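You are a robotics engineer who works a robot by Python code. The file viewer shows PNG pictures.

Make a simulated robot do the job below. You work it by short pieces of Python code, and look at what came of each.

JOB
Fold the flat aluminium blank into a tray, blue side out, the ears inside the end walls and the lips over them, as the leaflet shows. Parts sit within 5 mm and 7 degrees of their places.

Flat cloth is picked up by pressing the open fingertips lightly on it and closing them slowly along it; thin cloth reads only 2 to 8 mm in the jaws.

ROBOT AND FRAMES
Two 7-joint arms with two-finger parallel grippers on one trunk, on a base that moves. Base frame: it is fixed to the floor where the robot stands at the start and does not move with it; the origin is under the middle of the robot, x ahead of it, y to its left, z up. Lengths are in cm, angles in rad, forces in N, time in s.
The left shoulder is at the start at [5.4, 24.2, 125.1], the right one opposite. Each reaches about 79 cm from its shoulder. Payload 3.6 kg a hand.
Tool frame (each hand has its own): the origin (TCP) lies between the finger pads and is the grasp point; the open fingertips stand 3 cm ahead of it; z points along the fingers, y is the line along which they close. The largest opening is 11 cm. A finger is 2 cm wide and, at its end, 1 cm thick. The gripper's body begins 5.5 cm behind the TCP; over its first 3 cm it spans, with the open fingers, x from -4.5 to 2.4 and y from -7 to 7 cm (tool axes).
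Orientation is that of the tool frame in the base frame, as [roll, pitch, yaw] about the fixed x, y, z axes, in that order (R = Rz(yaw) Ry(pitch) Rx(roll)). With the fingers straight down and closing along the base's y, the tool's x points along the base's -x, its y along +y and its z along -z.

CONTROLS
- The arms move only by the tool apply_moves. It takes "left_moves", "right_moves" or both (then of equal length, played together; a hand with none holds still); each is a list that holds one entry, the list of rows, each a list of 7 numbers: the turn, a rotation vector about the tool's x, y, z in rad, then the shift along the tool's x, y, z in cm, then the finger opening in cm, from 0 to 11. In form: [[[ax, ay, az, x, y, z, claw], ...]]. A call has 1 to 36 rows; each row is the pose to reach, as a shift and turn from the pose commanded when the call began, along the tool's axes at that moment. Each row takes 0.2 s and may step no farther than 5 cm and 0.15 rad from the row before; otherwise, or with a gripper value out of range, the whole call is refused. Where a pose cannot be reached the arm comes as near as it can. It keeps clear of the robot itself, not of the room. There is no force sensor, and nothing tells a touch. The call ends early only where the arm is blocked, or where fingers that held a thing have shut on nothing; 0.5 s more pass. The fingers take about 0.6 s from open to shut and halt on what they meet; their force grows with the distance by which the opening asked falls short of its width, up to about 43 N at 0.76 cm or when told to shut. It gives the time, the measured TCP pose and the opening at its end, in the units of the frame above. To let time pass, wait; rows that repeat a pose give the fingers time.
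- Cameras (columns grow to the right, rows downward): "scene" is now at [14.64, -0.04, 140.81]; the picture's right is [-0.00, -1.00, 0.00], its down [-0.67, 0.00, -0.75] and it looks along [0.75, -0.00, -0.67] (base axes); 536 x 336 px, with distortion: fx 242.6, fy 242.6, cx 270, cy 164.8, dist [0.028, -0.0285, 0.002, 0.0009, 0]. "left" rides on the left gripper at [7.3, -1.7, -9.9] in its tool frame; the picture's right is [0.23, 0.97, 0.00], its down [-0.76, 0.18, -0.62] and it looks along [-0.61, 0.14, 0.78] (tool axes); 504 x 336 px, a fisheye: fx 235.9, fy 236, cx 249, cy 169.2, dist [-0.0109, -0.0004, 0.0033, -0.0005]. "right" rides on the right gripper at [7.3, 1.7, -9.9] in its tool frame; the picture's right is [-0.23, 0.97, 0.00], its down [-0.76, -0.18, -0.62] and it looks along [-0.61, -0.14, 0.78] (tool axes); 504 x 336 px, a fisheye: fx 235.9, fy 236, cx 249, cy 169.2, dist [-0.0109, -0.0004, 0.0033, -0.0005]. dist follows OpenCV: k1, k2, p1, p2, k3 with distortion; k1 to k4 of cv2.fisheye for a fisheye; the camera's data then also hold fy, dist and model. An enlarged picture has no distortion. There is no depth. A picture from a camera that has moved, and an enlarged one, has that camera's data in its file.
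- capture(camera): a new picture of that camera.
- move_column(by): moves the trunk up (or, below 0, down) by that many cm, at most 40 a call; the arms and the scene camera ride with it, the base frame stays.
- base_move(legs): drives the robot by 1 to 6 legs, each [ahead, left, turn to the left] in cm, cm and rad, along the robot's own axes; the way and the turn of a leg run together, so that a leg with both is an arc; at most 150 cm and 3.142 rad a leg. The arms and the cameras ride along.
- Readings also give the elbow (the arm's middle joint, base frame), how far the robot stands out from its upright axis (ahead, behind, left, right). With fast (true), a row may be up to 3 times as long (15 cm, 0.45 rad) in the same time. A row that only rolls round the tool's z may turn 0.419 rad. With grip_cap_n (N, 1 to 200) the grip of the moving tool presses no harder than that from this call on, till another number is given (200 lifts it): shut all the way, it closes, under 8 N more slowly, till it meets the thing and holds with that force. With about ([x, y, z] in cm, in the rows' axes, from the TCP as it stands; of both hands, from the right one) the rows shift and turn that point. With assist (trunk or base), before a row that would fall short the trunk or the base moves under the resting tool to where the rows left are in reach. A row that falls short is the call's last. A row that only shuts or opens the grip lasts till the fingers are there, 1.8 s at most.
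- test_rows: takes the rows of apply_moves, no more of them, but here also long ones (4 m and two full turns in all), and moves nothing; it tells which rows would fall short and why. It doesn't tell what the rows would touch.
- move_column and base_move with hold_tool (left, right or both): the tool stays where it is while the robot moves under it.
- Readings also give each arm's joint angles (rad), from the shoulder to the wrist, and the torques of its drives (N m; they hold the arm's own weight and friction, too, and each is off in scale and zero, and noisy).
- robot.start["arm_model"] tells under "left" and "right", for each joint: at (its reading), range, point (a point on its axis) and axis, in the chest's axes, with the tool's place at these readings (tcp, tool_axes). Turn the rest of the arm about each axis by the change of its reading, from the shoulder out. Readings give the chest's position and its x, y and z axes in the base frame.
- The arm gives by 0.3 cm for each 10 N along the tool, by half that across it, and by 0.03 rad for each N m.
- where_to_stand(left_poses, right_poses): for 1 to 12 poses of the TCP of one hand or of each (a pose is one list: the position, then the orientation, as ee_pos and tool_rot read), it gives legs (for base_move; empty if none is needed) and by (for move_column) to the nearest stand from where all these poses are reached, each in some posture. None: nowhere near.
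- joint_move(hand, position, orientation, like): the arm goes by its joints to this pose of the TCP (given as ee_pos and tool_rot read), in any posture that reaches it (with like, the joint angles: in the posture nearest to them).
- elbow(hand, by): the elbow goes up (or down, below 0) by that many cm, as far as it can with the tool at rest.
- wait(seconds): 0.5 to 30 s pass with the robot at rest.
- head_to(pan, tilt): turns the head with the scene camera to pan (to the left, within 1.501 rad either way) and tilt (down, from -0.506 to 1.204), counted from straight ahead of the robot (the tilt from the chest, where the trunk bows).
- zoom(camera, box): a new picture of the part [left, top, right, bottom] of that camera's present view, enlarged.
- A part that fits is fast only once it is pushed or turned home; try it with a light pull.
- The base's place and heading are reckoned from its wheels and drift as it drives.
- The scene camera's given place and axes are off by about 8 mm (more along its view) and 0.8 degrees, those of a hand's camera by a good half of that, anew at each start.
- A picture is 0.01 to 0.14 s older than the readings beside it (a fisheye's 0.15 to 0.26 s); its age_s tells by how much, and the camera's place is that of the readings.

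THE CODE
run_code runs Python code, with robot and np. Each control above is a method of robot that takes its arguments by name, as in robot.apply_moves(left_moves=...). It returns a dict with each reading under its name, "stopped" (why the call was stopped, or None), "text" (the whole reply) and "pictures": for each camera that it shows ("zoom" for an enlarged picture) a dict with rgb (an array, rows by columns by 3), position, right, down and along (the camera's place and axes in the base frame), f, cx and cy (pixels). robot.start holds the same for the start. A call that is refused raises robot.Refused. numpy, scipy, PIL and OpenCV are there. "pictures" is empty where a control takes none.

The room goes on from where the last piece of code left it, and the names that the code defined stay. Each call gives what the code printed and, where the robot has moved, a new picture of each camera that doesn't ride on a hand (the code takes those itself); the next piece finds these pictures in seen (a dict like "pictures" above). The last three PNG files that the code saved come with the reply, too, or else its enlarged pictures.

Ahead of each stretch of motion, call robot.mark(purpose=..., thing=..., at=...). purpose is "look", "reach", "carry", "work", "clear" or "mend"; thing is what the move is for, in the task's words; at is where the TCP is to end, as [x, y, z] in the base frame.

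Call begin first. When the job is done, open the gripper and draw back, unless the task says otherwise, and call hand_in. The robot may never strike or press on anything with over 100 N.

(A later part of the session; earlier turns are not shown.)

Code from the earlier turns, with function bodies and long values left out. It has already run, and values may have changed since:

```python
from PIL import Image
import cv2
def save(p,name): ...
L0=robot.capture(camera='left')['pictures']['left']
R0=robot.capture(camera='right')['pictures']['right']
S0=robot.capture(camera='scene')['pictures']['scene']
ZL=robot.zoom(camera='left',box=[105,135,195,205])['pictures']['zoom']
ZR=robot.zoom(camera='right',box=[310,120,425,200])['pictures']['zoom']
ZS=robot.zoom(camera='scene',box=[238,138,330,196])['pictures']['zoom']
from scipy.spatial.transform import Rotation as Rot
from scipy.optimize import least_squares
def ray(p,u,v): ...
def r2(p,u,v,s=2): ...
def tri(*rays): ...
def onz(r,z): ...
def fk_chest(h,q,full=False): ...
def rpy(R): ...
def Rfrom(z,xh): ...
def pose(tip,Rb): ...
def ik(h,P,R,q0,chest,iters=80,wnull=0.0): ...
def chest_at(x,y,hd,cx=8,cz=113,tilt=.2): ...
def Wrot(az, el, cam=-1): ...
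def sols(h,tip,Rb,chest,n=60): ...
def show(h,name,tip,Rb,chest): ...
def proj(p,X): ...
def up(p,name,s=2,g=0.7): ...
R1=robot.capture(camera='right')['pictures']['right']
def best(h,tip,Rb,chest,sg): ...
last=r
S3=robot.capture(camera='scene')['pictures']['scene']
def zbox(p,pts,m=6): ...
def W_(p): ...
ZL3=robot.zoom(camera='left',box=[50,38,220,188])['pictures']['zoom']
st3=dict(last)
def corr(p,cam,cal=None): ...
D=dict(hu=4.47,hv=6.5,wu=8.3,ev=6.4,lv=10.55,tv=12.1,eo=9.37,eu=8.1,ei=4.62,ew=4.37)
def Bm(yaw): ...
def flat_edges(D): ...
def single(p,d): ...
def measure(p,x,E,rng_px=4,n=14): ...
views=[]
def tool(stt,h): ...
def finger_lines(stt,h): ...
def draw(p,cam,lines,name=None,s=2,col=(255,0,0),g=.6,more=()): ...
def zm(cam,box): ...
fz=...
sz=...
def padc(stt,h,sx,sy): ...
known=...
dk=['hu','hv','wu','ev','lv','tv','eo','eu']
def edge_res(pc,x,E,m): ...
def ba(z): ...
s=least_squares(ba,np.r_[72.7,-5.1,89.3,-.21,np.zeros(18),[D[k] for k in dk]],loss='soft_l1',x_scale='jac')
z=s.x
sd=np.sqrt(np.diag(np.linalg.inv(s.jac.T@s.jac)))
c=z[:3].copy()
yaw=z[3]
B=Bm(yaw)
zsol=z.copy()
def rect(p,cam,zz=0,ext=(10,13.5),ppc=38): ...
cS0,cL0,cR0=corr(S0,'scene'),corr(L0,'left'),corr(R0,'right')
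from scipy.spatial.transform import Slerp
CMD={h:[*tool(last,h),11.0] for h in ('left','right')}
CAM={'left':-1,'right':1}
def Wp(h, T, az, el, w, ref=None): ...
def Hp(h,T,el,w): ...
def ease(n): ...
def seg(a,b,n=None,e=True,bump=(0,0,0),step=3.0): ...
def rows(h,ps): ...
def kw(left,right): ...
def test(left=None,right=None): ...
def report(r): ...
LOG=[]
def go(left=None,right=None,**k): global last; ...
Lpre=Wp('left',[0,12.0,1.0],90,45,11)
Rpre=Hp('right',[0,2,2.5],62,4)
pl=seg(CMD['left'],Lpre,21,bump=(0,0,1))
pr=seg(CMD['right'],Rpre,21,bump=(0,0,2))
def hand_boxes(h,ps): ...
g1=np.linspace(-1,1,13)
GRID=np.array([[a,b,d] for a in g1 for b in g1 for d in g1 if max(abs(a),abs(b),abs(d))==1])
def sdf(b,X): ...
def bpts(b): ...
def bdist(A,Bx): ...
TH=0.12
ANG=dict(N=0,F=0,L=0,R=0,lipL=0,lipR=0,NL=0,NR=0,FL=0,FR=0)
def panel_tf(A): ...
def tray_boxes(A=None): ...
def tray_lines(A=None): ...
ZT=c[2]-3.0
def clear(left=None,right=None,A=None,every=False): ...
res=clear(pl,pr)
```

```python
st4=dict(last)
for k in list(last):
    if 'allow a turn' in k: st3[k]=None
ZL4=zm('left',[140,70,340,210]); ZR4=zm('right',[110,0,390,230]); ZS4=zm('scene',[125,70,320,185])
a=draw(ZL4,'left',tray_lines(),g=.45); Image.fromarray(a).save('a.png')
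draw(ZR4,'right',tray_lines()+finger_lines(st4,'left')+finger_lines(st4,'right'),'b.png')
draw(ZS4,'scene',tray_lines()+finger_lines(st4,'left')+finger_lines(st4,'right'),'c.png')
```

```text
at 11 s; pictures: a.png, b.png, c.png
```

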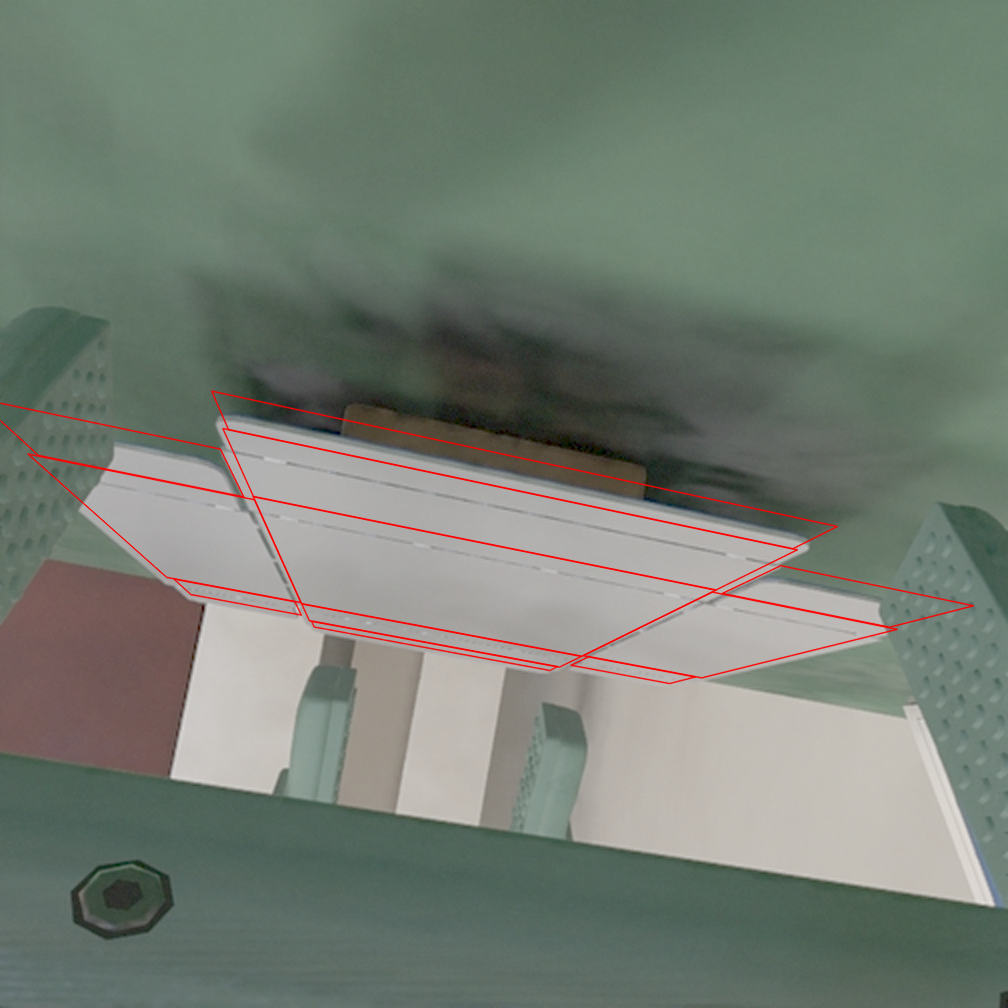

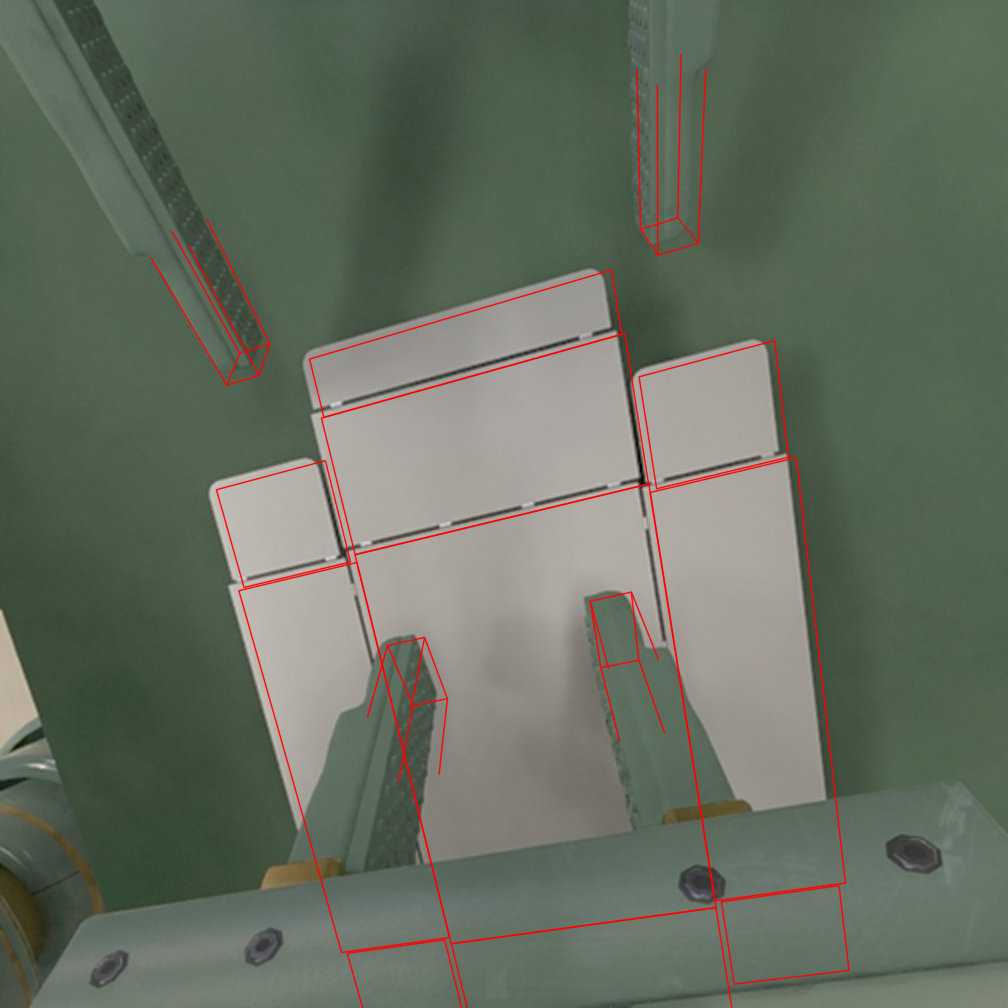

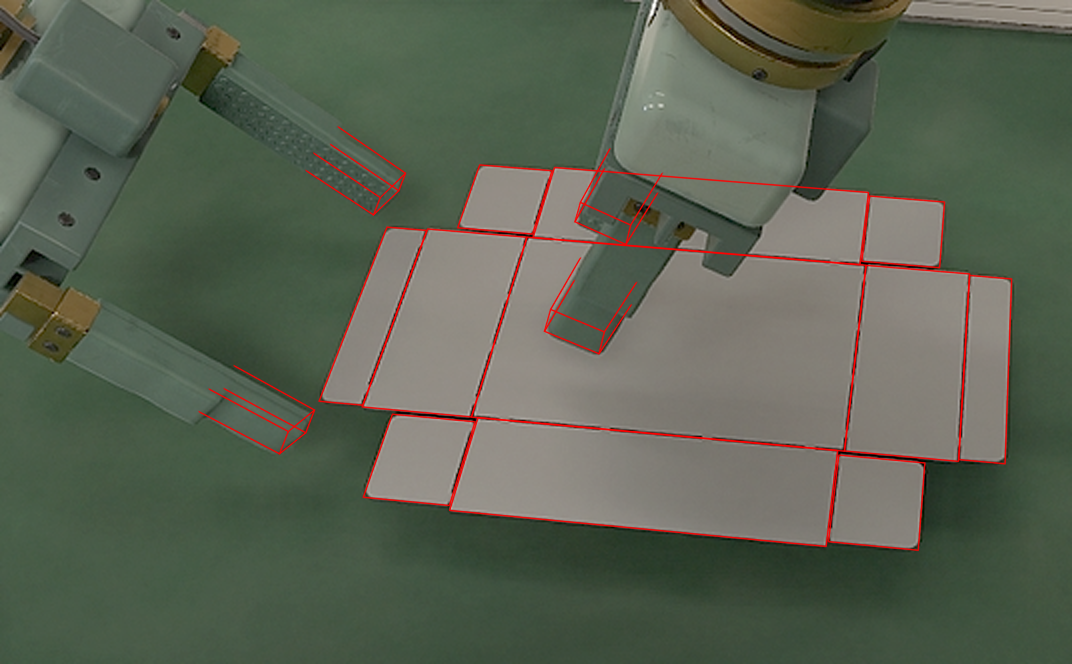

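```python
def h2(q,s=2): return (np.array(q,float)+.5)/s-.5
E0=flat_edges(D)
# index: 0 F slit,1 L slit,2 lipL slit,3 F edge,4 lipL edge, 11 N slit
mL4=[(1,h2(q)) for q in ((302,519),(429,545),(555,571),(680,597))]+[(2,h2(q)) for q in ((280,461),(741,558))]+[(11,h2((275,560))),(0,h2((637,634))),(14,h2((125,545))),(3,h2((800,654)))]
pc=corr(ZL4,'left'); xl=least_squares(lambda x:edge_res(pc,x,E0,mL4),np.r_[c,yaw]).x; print(xl)
mL4=[m for m in measure(pc,xl,E0,rng_px=2.5) if m[0] in (0,1,2,3,11,14)]; print(len(mL4))
pc=corr(ZR4,'right'); mR4=[(1,h2((446,524))),(1,h2((528,505))),(2,h2((335,404))),(2,h2((586,336))),(11,h2((356,600))),(0,h2((645,522))),(14,h2((260,710))),(3,h2((806,620)))]
xr=least_squares(lambda x:edge_res(pc,x,E0,mR4),np.r_[c,yaw]).x; print(xr)
mR4=[m for m in measure(pc,xr,E0) if m[1][1]<390 and not(m[0] in (0,11) and m[1][1]>318)]; print(len(mR4))
views=views[:3]+[(ZL4,'left',mL4),(ZR4,'right',mR4),(ZS4,'scene',[m for m in measure(corr(ZS4,'scene'),np.r_[c,yaw],E0,3) if m[0] not in (0,3)])]
def addn(p,n):
    return corr(p,'n',{'n':n})
def ba(z):
    x=z[:4]; cal=dict(scene=z[4:10],left=z[10:16],right=z[16:22]); DD=dict(D); DD.update(zip(dk,z[22:30])); E=flat_edges(DD); r=[]; N=z[30:].reshape(-1,6)
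    for (p,cam,m),n in zip(views,N): r.append(edge_res(addn(corr(p,cam,cal),n),x,E,m)/1.0)
    for p,cam,X,q in known: r.append((proj(corr(p,cam,cal),X)[0]-q)/4)
    r.append((N/[.04,.04,.04,.002,.002,.002]).ravel())
    r.append(cal['scene']/[.6,.6,.9,.01,.01,.01]); r.append(cal['left']/[.35,.35,.5,.007,.007,.007]); r.append(cal['right']/[.35,.35,.5,.007,.007,.007])
    return np.concatenate(r)
s=least_squares(ba,np.r_[zsol,np.zeros(6*len(views))],loss='soft_l1',x_scale='jac',max_nfev=25)
z=s.x; sd=np.sqrt(np.diag(np.linalg.inv(s.jac.T@s.jac)))
print(z[:4],sd[:4]); print(z[4:22].reshape(3,6)); print(dict(zip(dk,z[22:30].round(3)))); print(z[30:].reshape(-1,6))
CAL=dict(scene=z[4:10],left=z[10:16],right=z[16:22]); D.update(zip(dk,z[22:30])); c=z[:3].copy(); yaw=z[3]; B=Bm(yaw)
pc=corr(ZL4,'left')
def toB(X): return (np.array(X)-c)@B
for hh in (2.6,2.9,3.1,3.3,3.6):
    print(hh,toB(onz(r2(pc,346,403),c[2]-hh)),toB(onz(r2(pc,647,466),c[2]-hh)))
cS0,cL0,cR0=corr(S0,'scene'),corr(L0,'left'),corr(R0,'right')
print('table NL',tri(r2(cL0,641,320),r2(cR0,972,198),r2(cS0,283,399)))
print('table NR',tri(r2(cL0,83,119),r2(cR0,481,141),r2(cS0,776,484),r2(corr(R1,'right'),476,182),ray(corr(S3,'scene'),411,249)))
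print('NL',tri(r2(corr(ZL,'left'),648,507),r2(corr(ZR,'right'),692,420),r2(corr(ZS,'scene'),280,390)),W_([-4.5,6.5,0]))
ZLb=zm('left',[165,85,315,175]); draw(ZLb,'left',tray_lines(),'a.png',g=.45)
```

```text
[73.525 -5.698 88.961 -0.218]
61
[73.464 -4.719 89.018 -0.222]
149
[73.563 -4.947 89.122 -0.212] [0.043 0.049 0.056 0.002]
[[-0.082 -0.48  -0.373  0.004 -0.001 -0.001]
 [ 0.061  0.325  0.52  -0.001  0.011 -0.001]
 [-0.327 -0.269 -0.367 -0.001 -0.002  0.007]]
{'hu': np.float64(4.48), 'hv': np.float64(6.662), 'wu': np.float64(8.487), 'ev': np.float64(6.485), 'lv': np.float64(10.652), 'tv': np.float64(12.26), 'eo': np.float64(9.489), 'eu': np.float64(8.289)}
[[ 0.002  0.007 -0.    -0.     0.     0.   ]
 [-0.017  0.011 -0.007  0.002  0.     0.   ]
 [ 0.087  0.007 -0.017 -0.     0.001  0.001]
 [-0.009 -0.032 -0.034 -0.001 -0.001 -0.001]
 [ 0.038  0.15   0.007 -0.003  0.002 -0.   ]
 [ 0.003  0.005  0.001 -0.001  0.     0.   ]]
2.6 [-3.137  6.068 -2.6  ] [ 3.003  6.246 -2.6  ]
2.9 [-3.215  5.166 -2.9  ] [ 3.199  5.351 -2.9  ]
3.1 [-3.266  4.564 -3.1  ] [ 3.33   4.754 -3.1  ]
3.3 [-3.318  3.962 -3.3  ] [ 3.461  4.158 -3.3  ]
3.6 [-3.395  3.059 -3.6  ] [ 3.657  3.263 -3.6  ]
table NL (array([61.827, 37.562, 86.079]), [0.29, 0.07, 0.34])
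table NR (array([ 48.083, -30.089,  85.542]), [0.42, 0.25, 0.22, 0.31, 0.06])
NL (array([70.786,  2.517, 88.691]), [0.05, 0.08, 0.07]) [70.532  2.355 89.122]
at 11 s; pictures: a.png
```

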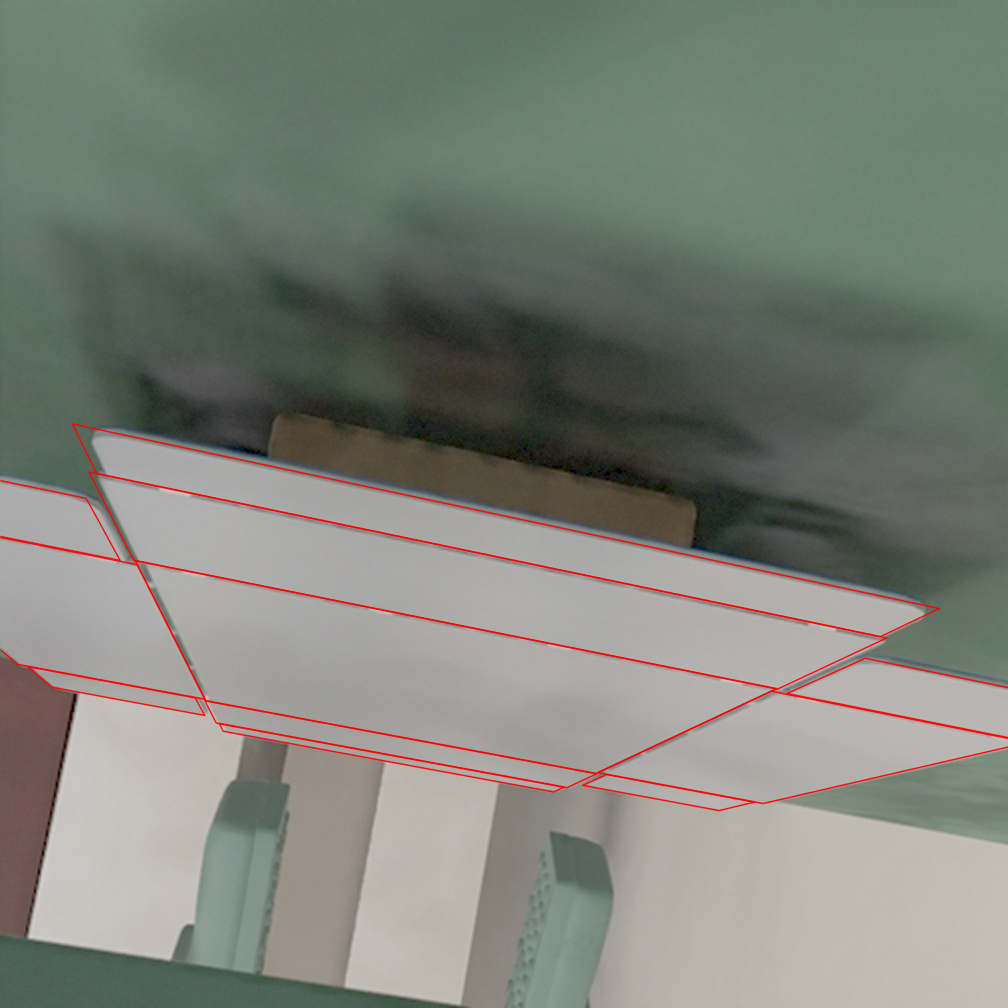

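```python
ZT=c[2]-2.85
from scipy.interpolate import PchipInterpolator
def spline(way,n=None,step=1.2,e=True):
    # smooth path through poses
    P=np.array([w[0] for w in way]); R0=way[0][1]
    rv=np.array([Rot.from_matrix(R0.T@w[1]).as_rotvec() for w in way]); ws=np.array([w[2] for w in way])
    tipP=np.array([w[0]+3*w[1][:,2] for w in way])
    ds=np.maximum(np.maximum(np.linalg.norm(np.diff(tipP,axis=0),axis=1)/step,np.linalg.norm(np.diff(rv,axis=0),axis=1)/.085),1e-3)
    s=np.r_[0,np.cumsum(ds)]
    if n is None: n=max(3,int(np.ceil(s[-1])))
    f=PchipInterpolator(s,np.c_[(tipP-c)@B,rv,ws]); t=np.arange(1,n+1)/n
    t=(0.5*t+0.5*ease(n)) if e else t; out=[]
    for y in f(t*s[-1]):
        R=R0@Rot.from_rotvec(y[3:6]).as_matrix(); out.append([W_(y[:3])-3*R[:,2],R,float(y[6])])
    return out
def force(h,r,r0):
    C=np.array(r['chest axes']).T; p,R,pts,axs=fk_chest(h,r[h+'_joint angles'],True); p=p+3*R[:,2]
    J=np.cross(axs,p-pts)/100; dt=np.array(r[h+'_joint torques'])-np.array(r0[h+'_joint torques']); w=1/np.array([.7,.7,.5,.5,.15,.15,.15])
    return (B.T@C@np.linalg.lstsq(J*w[:,None],dt*w,rcond=None)[0]).round(1)
Rhold=Hp('right',[0,2,-0.8],62,4); Lst=Wp('left',[0.0,9.15,-0.85],90,45,11)
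pr=seg(CMD['right'],Rhold,9); pl=spline([CMD['left'],Wp('left',[0,10.5,-0.6],90,45,11),Lst],9)
test(pl,pr); res=clear(pl,pr)
robot.mark(purpose='reach',thing='left ears of the blank',at=list(Lst[0]))
r=go(pl,pr); print(force('right',r,st4),force('left',r,st4)); st5=dict(r)
def look(A=None,cams=('scene','left','right'),lines=True,ext=None):
    out={}
    for cam,nm in zip(cams,'abc'):
        p=robot.capture(camera=cam)['pictures'][cam]
        X=np.array([l[0] for l in tray_lines(A)]) if ext is None else W_(ext)
        bx=zbox(corr(p,cam),X,14)
        if cam!='scene': bx=[max(bx[0],70),bx[1],min(bx[2],430),min(bx[3],235)]
        out[cam]=zm(cam,bx)
        draw(out[cam],cam,tray_lines(A) if lines else [],nm+'.png',more=((finger_lines(last,'left')+finger_lines(last,'right'),(255,255,0)),) if lines else ())
    return out
V=look()
```

```text
TEST: every row is in reach
hand-hand (6.02, 'tip', 'tip') row 8
left-tray (0.28, 'tip', 'NL') row 8
right-tray (-0.26, 'tip', 'base') row 6
table (0.59, 'tip') row 8
left T [-0.03  9.1  -0.7 ] err [-0.04 -0.04  0.14] rot [-0.003  0.003  0.005] w 11.03 elbow [-27.  37.  14.]
    q [1.36, 0.698, -1.234, 1.468, 2.393, -1.473, -0.75] tau [16.22, 2.76, 6.66, 2.21, 0.57, 0.47, 0.17]
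right T [0.01 3.84 0.88] err [0.01 0.05 0.72] rot [ 0.011 -0.005  0.003] w 4.24 elbow [ -6. -36.  16.]
    q [1.497, 0.382, -1.34, 1.682, -2.178, 1.45, -0.536] tau [7.29, -1.43, 0.26, 1.17, 0.03, 0.57, 0.23]
chest [29.34, -5.44, 113.18] clock 13.7 stopped None
[ -1.3   0.3 -13. ] [-0.7 -0.1  0.4]
at 14 s; pictures: scene, a.png, b.png, c.png
```

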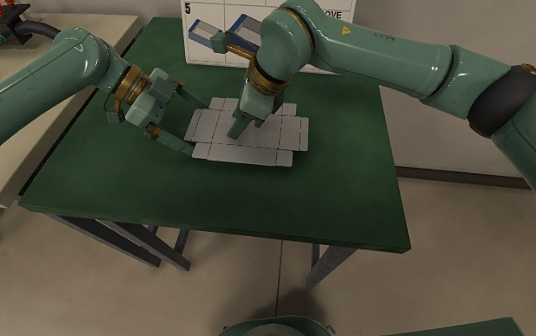

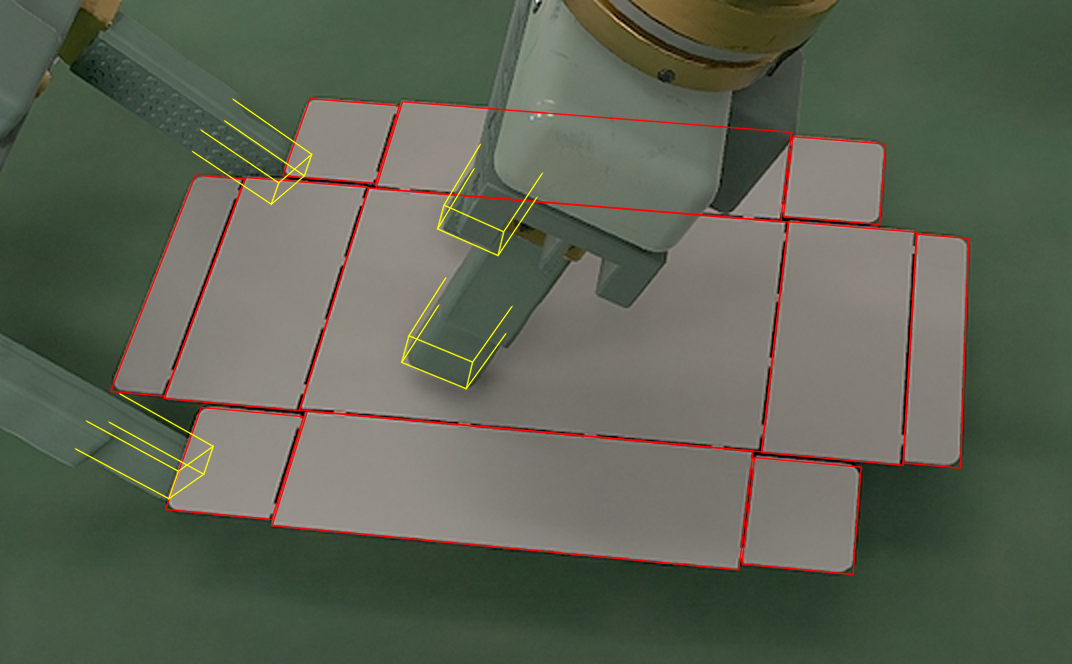

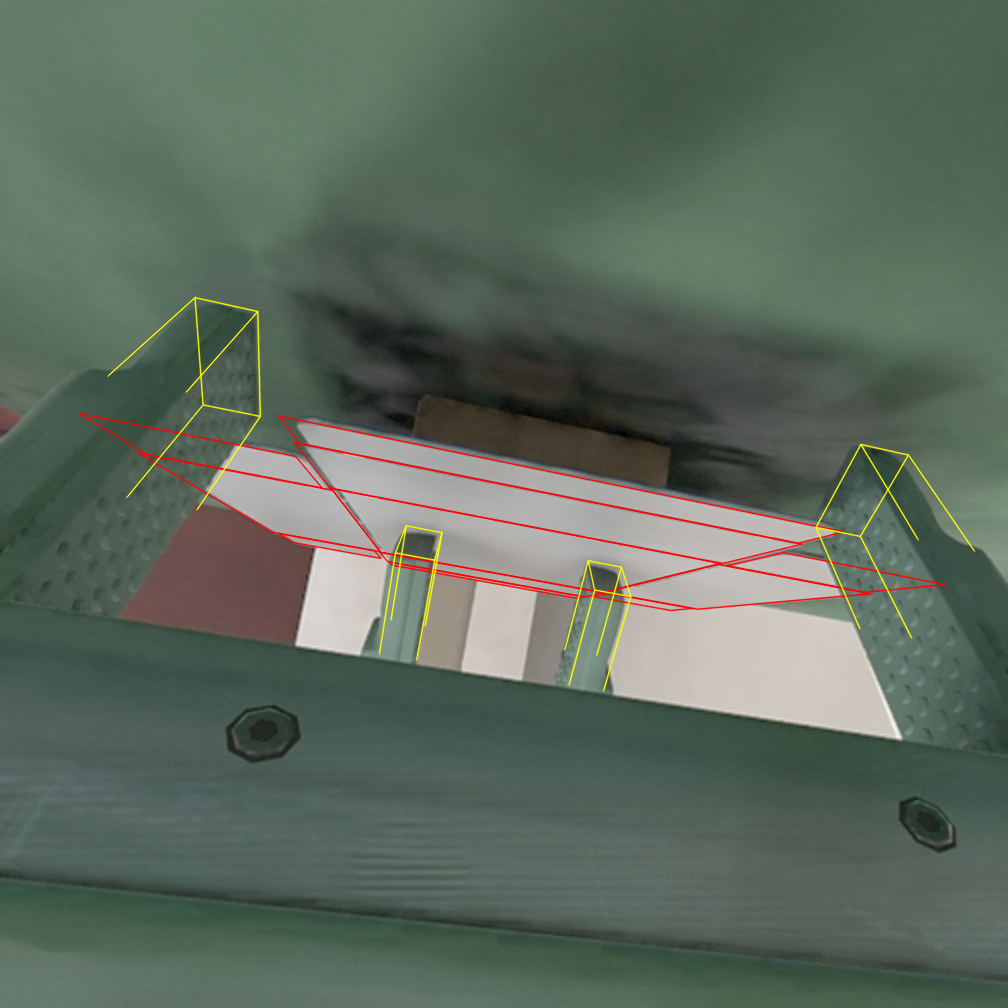

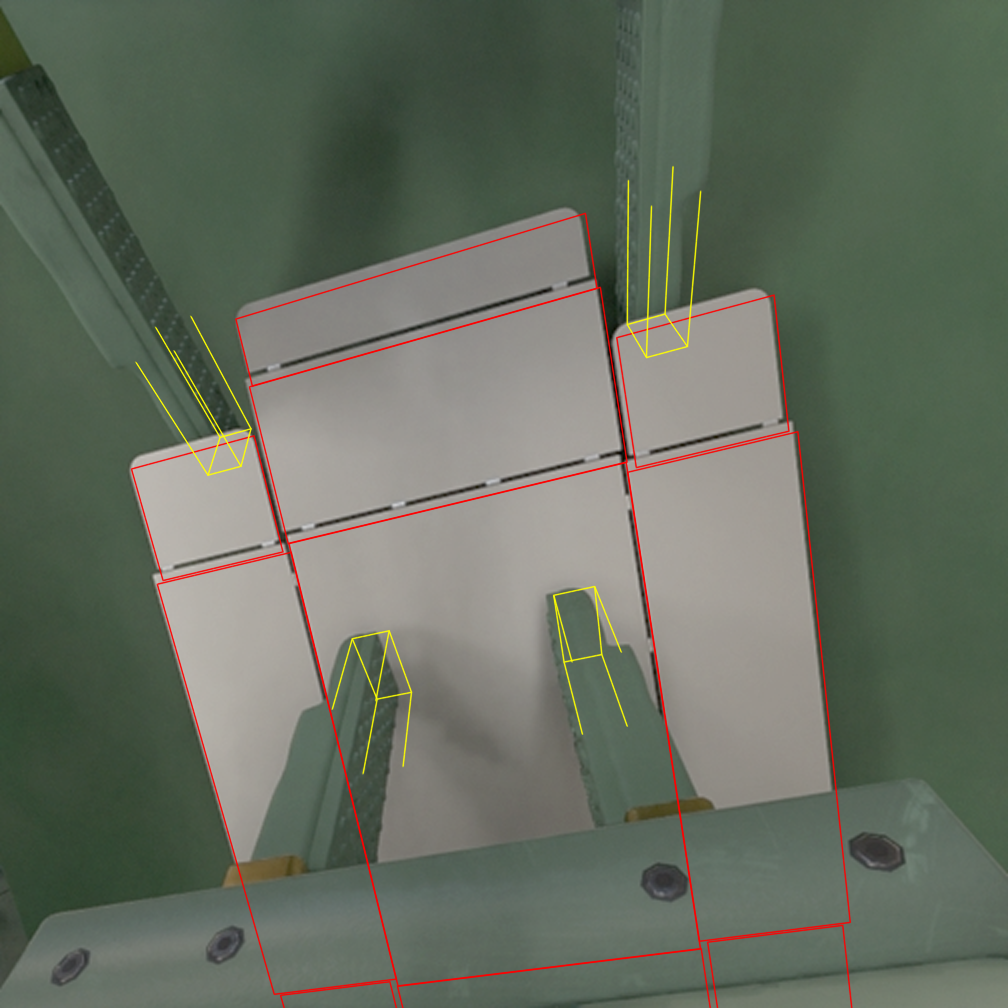

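```python
def arcT(th,hinge,L,d,al):
    t=np.radians(th); a=np.radians(max(al,th)); er=np.array([np.cos(t),np.sin(t)]); en=np.array([-np.sin(t),np.cos(t)])
    return np.array([hinge,-TH/2])+L*er-TH/2*en-d*np.array([np.cos(a),np.sin(a)])
def earP(h,th,el=45,du=0):
    s=1 if h=='left' else -1; o,z=arcT(th,D['ev'],3.0,0.7,el); return Wp(h,[du,s*o,z],90*s,el,11)
Rhold=Hp('right',[0,2,-1.4],62,4)
pl=[earP('left',t) for t in (-4,-2,2,8,15,23,31,39,45)]; pr=seg(CMD['right'],Rhold,2)
test(pl,pr)
robot.mark(purpose='work',thing='left ears of the blank',at=list(earP('left',95)[0]))
r=go(pl,pr); print(force('right',r,st4),force('left',r,st5))
V=look(dict(ANG,NL=45,FL=45))
```

```text
TEST: every row is in reach
left T [-0.15  8.37  1.17] err [-0.15  0.2  -0.34] rot [0.006 0.002 0.   ] w 11.03 elbow [-26.  37.  16.]
    q [1.421, 0.7, -1.265, 1.499, 2.414, -1.468, -0.707] tau [18.86, -1.03, 9.76, 3.7, 1.89, 1.78, 0.2]
right T [0.02 3.84 0.87] err [0.01 0.05 1.3 ] rot [ 0.012 -0.007 -0.   ] w 4.24 elbow [ -6. -36.  16.]
    q [1.497, 0.382, -1.339, 1.682, -2.176, 1.449, -0.536] tau [3.07, -2.71, -2.77, -0.06, -0.12, 0.67, 0.14]
chest [29.3, -5.42, 113.14] clock 16.0 stopped None
[ -0.5   5.  -23. ] [ 1.9 -5.6  5.8]
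at 16 s; pictures: scene, a.png, b.png, c.png
```

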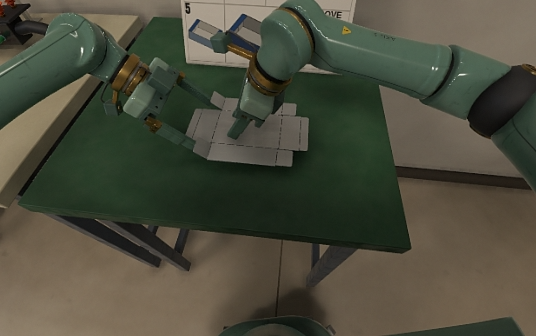

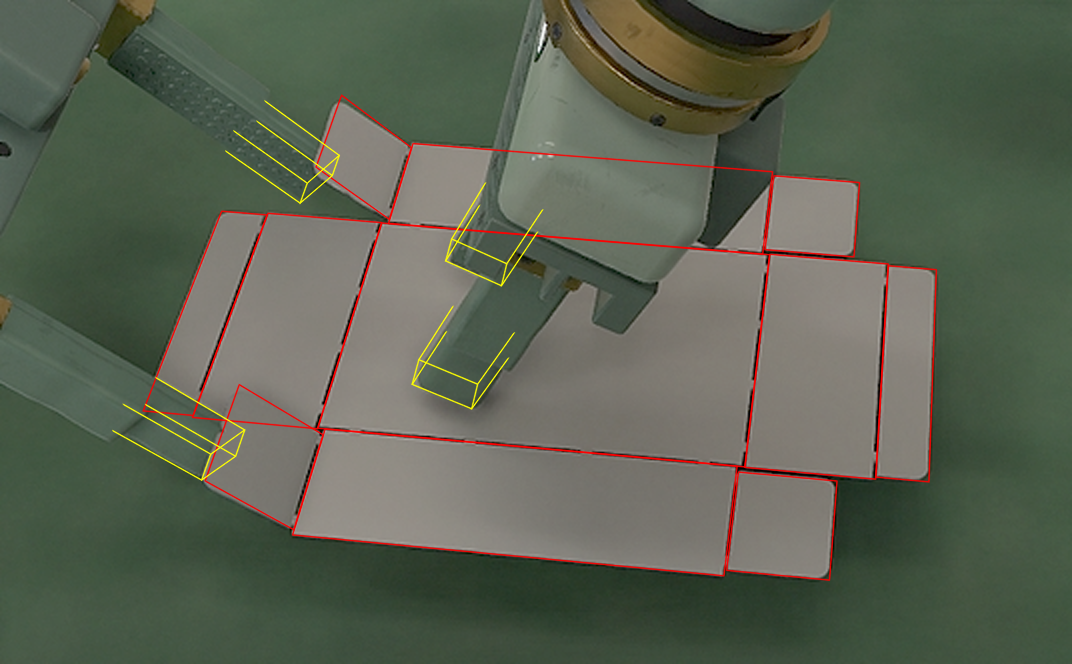

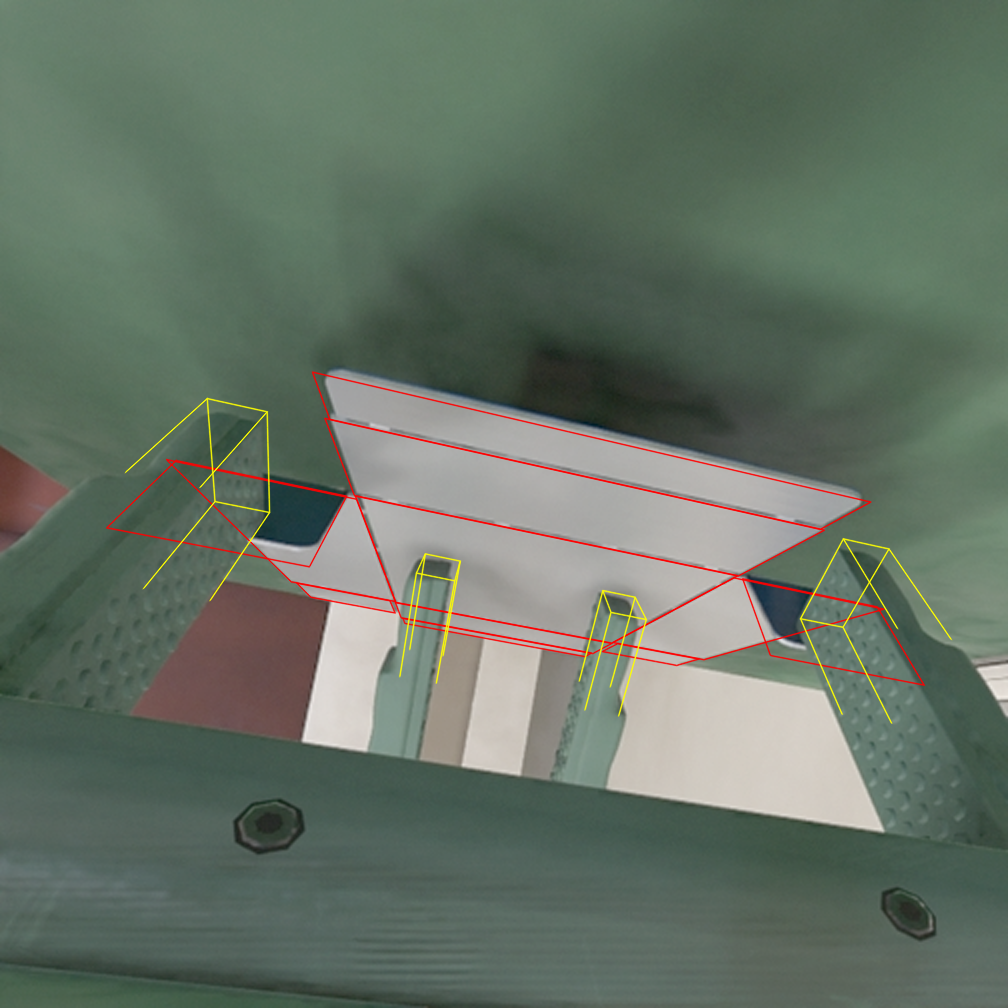

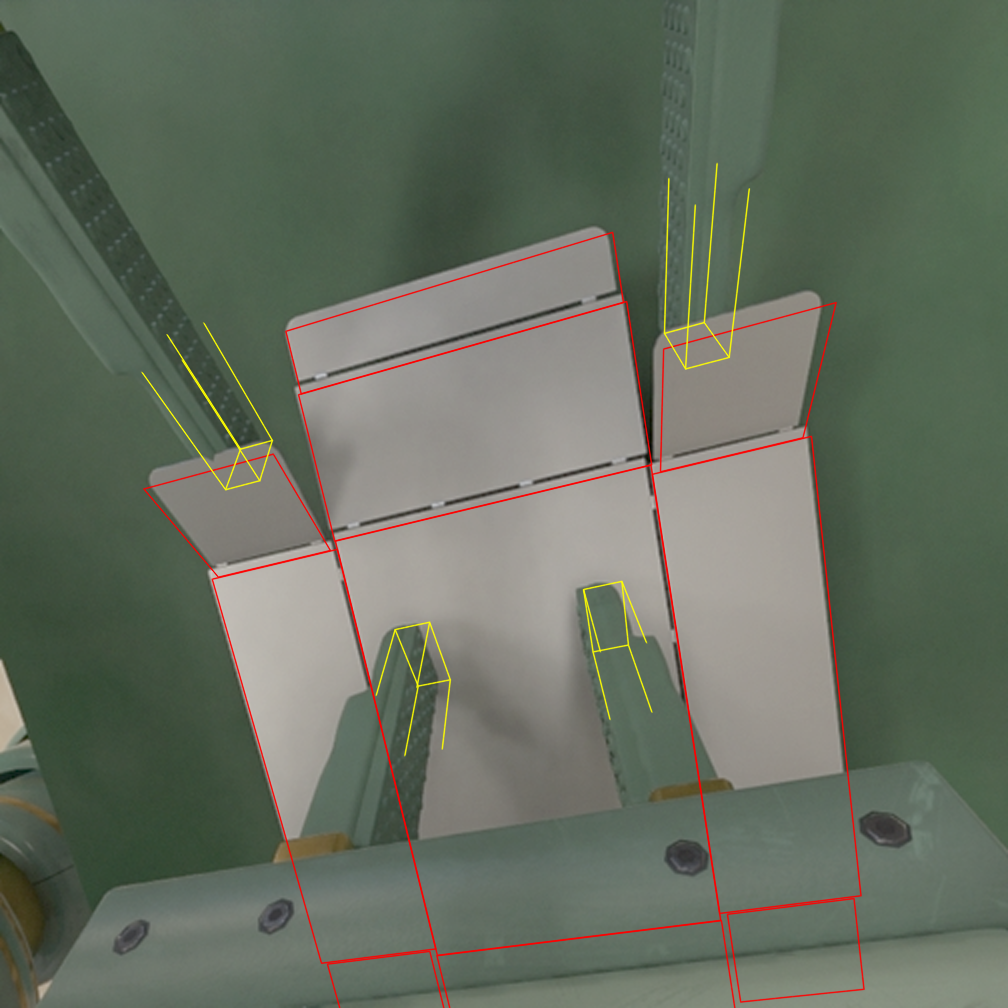

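```python
pl=[earP('left',t,du=0.1) for t in (51,59,68,77,86,93,98,100)]
test(pl)
r=go(pl); print(force('right',r,st4),force('left',r,st5))
V=look(dict(ANG,NL=90,FL=90),cams=('scene','right'),ext=[[9,4,0],[-9,4,0],[9,9,3],[-9,9,3]])
```

```text
TEST: every row is in reach
left T [-0.07  6.46  2.24] err [-0.18  0.32  0.04] rot [ 0.003 -0.003  0.004] w 11.03 elbow [-26.  36.  16.]
    q [1.438, 0.672, -1.269, 1.52, 2.393, -1.45, -0.66] tau [15.55, -3.86, 7.47, 3.71, 1.68, 1.77, 0.16]
right T [0.01 3.82 0.86] err [-0.    0.04  1.3 ] rot [ 0.01  -0.007 -0.   ] w 4.24 elbow [ -6. -36.  16.]
    q [1.497, 0.384, -1.34, 1.681, -2.176, 1.45, -0.536] tau [2.85, -3.62, -2.58, 0.43, 0.01, 0.59, 0.12]
chest [29.2, -5.39, 113.08] clock 17.9 stopped None
[ -1.3   6.1 -22.9] [  2.8 -11.3  -0.9]
at 18 s; pictures: scene, a.png, b.png
```

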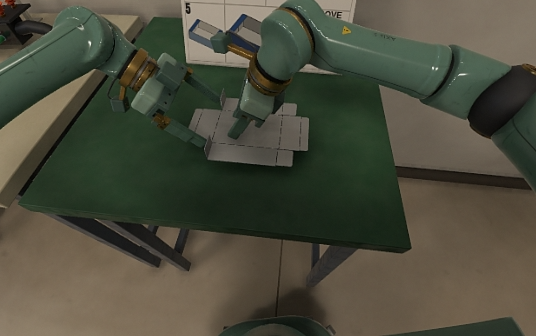

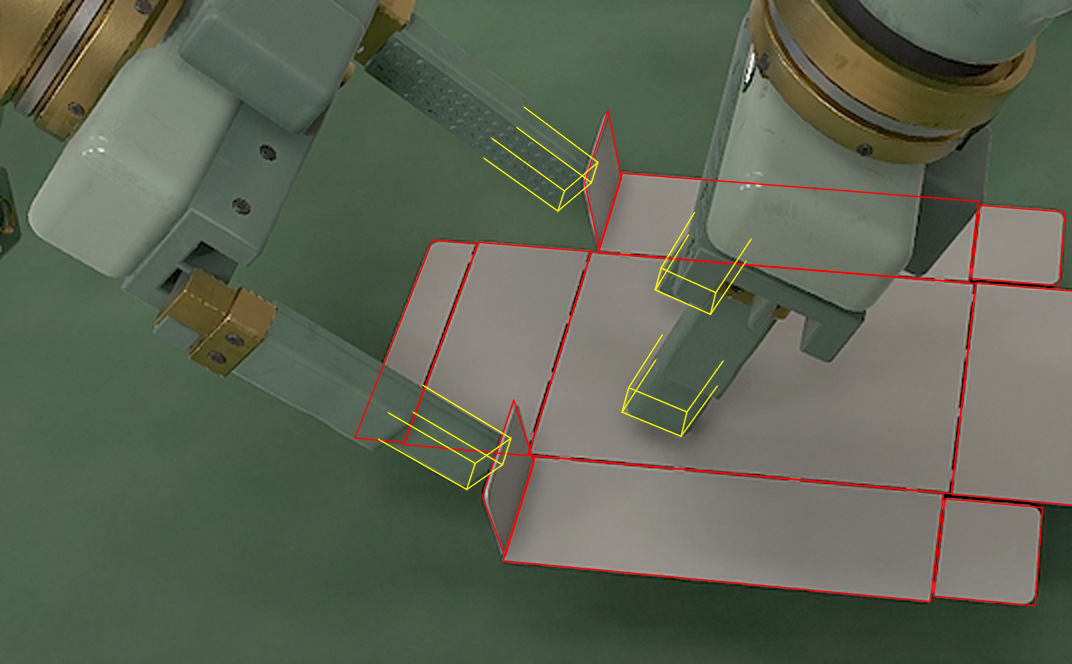

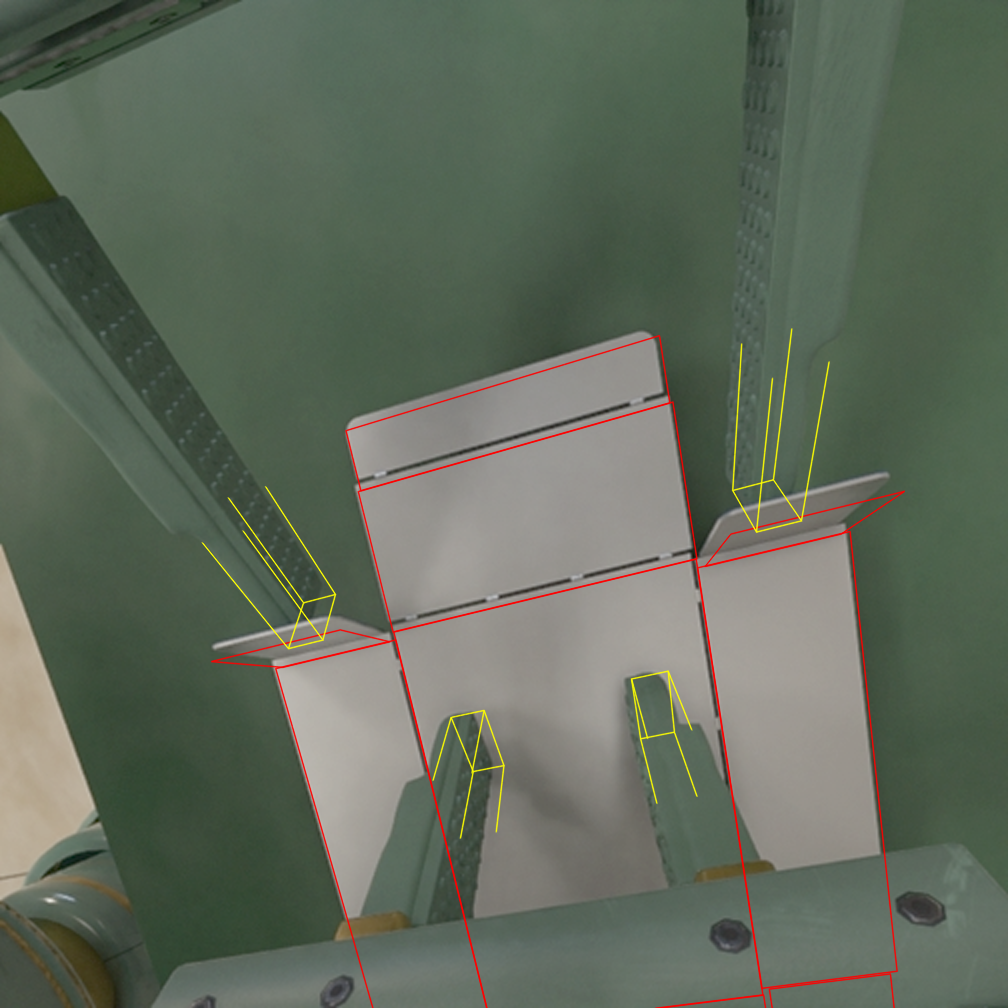

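```python
r=go([earP('left',t,du=0.1) for t in (104,107,107)]); print(force('left',r,st5))
Va=dict(right=zm('right',[100,30,400,200]),scene=zm('scene',[175,85,265,170]))
r=go(seg(CMD['left'],Wp('left',[0.1,7.6,2.6],90,45,11),3)); print(force('left',r,st5))
Vb=dict(right=zm('right',[100,30,400,200]),scene=zm('scene',[175,85,265,170]))
A=dict(ANG,NL=90,FL=90)
a=[draw(V_['right'],'right',[],s=3) for V_ in (Va,Vb)]
Image.fromarray(np.vstack([x[560:1060] for x in a])).save('a.png')
a=[draw(V_['scene'],'scene',tray_lines(A),s=3) for V_ in (Va,Vb)]
Image.fromarray(np.hstack([x[:,450:1100] for x in a])).save('b.png')
```

```text
left T [-0.05  6.14  2.25] err [-0.16  0.27  0.1 ] rot [ 0.001 -0.002  0.002] w 11.03 elbow [-26.  36.  16.]
    q [1.436, 0.668, -1.267, 1.524, 2.386, -1.443, -0.656] tau [14.59, -4.17, 6.92, 3.96, 1.67, 1.51, 0.13]
right T [0.01 3.81 0.86] err [-0.01  0.02  1.3 ] rot [ 0.01  -0.007 -0.   ] w 4.24 elbow [ -6. -36.  16.]
    q [1.497, 0.384, -1.34, 1.682, -2.176, 1.45, -0.536] tau [3.1, -3.48, -2.79, -0.02, -0.1, 0.52, 0.14]
chest [29.2, -5.39, 113.08] clock 18.7 stopped None
[  1.5 -11.7  -2.2]
left T [0.02 7.46 2.83] err [-0.1  -0.14  0.22] rot [-0.003 -0.003  0.004] w 11.03 elbow [-26.  37.  16.]
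    q [1.438, 0.689, -1.255, 1.506, 2.424, -1.477, -0.677] tau [15.59, 1.43, 7.09, 1.45, 0.57, 0.4, 0.12]
right T [-0.    3.82  0.86] err [-0.01  0.03  1.3 ] rot [ 0.009 -0.004  0.001] w 4.24 elbow [ -6. -36.  16.]
    q [1.499, 0.38, -1.34, 1.677, -2.176, 1.452, -0.536] tau [3.54, -1.77, -2.36, 0.7, -0.07, 0.91, 0.28]
chest [29.12, -5.52, 113.09] clock 20.3 stopped None
[ 0.5 -0.6 -0.6]
at 20 s; pictures: scene, a.png, b.png
```

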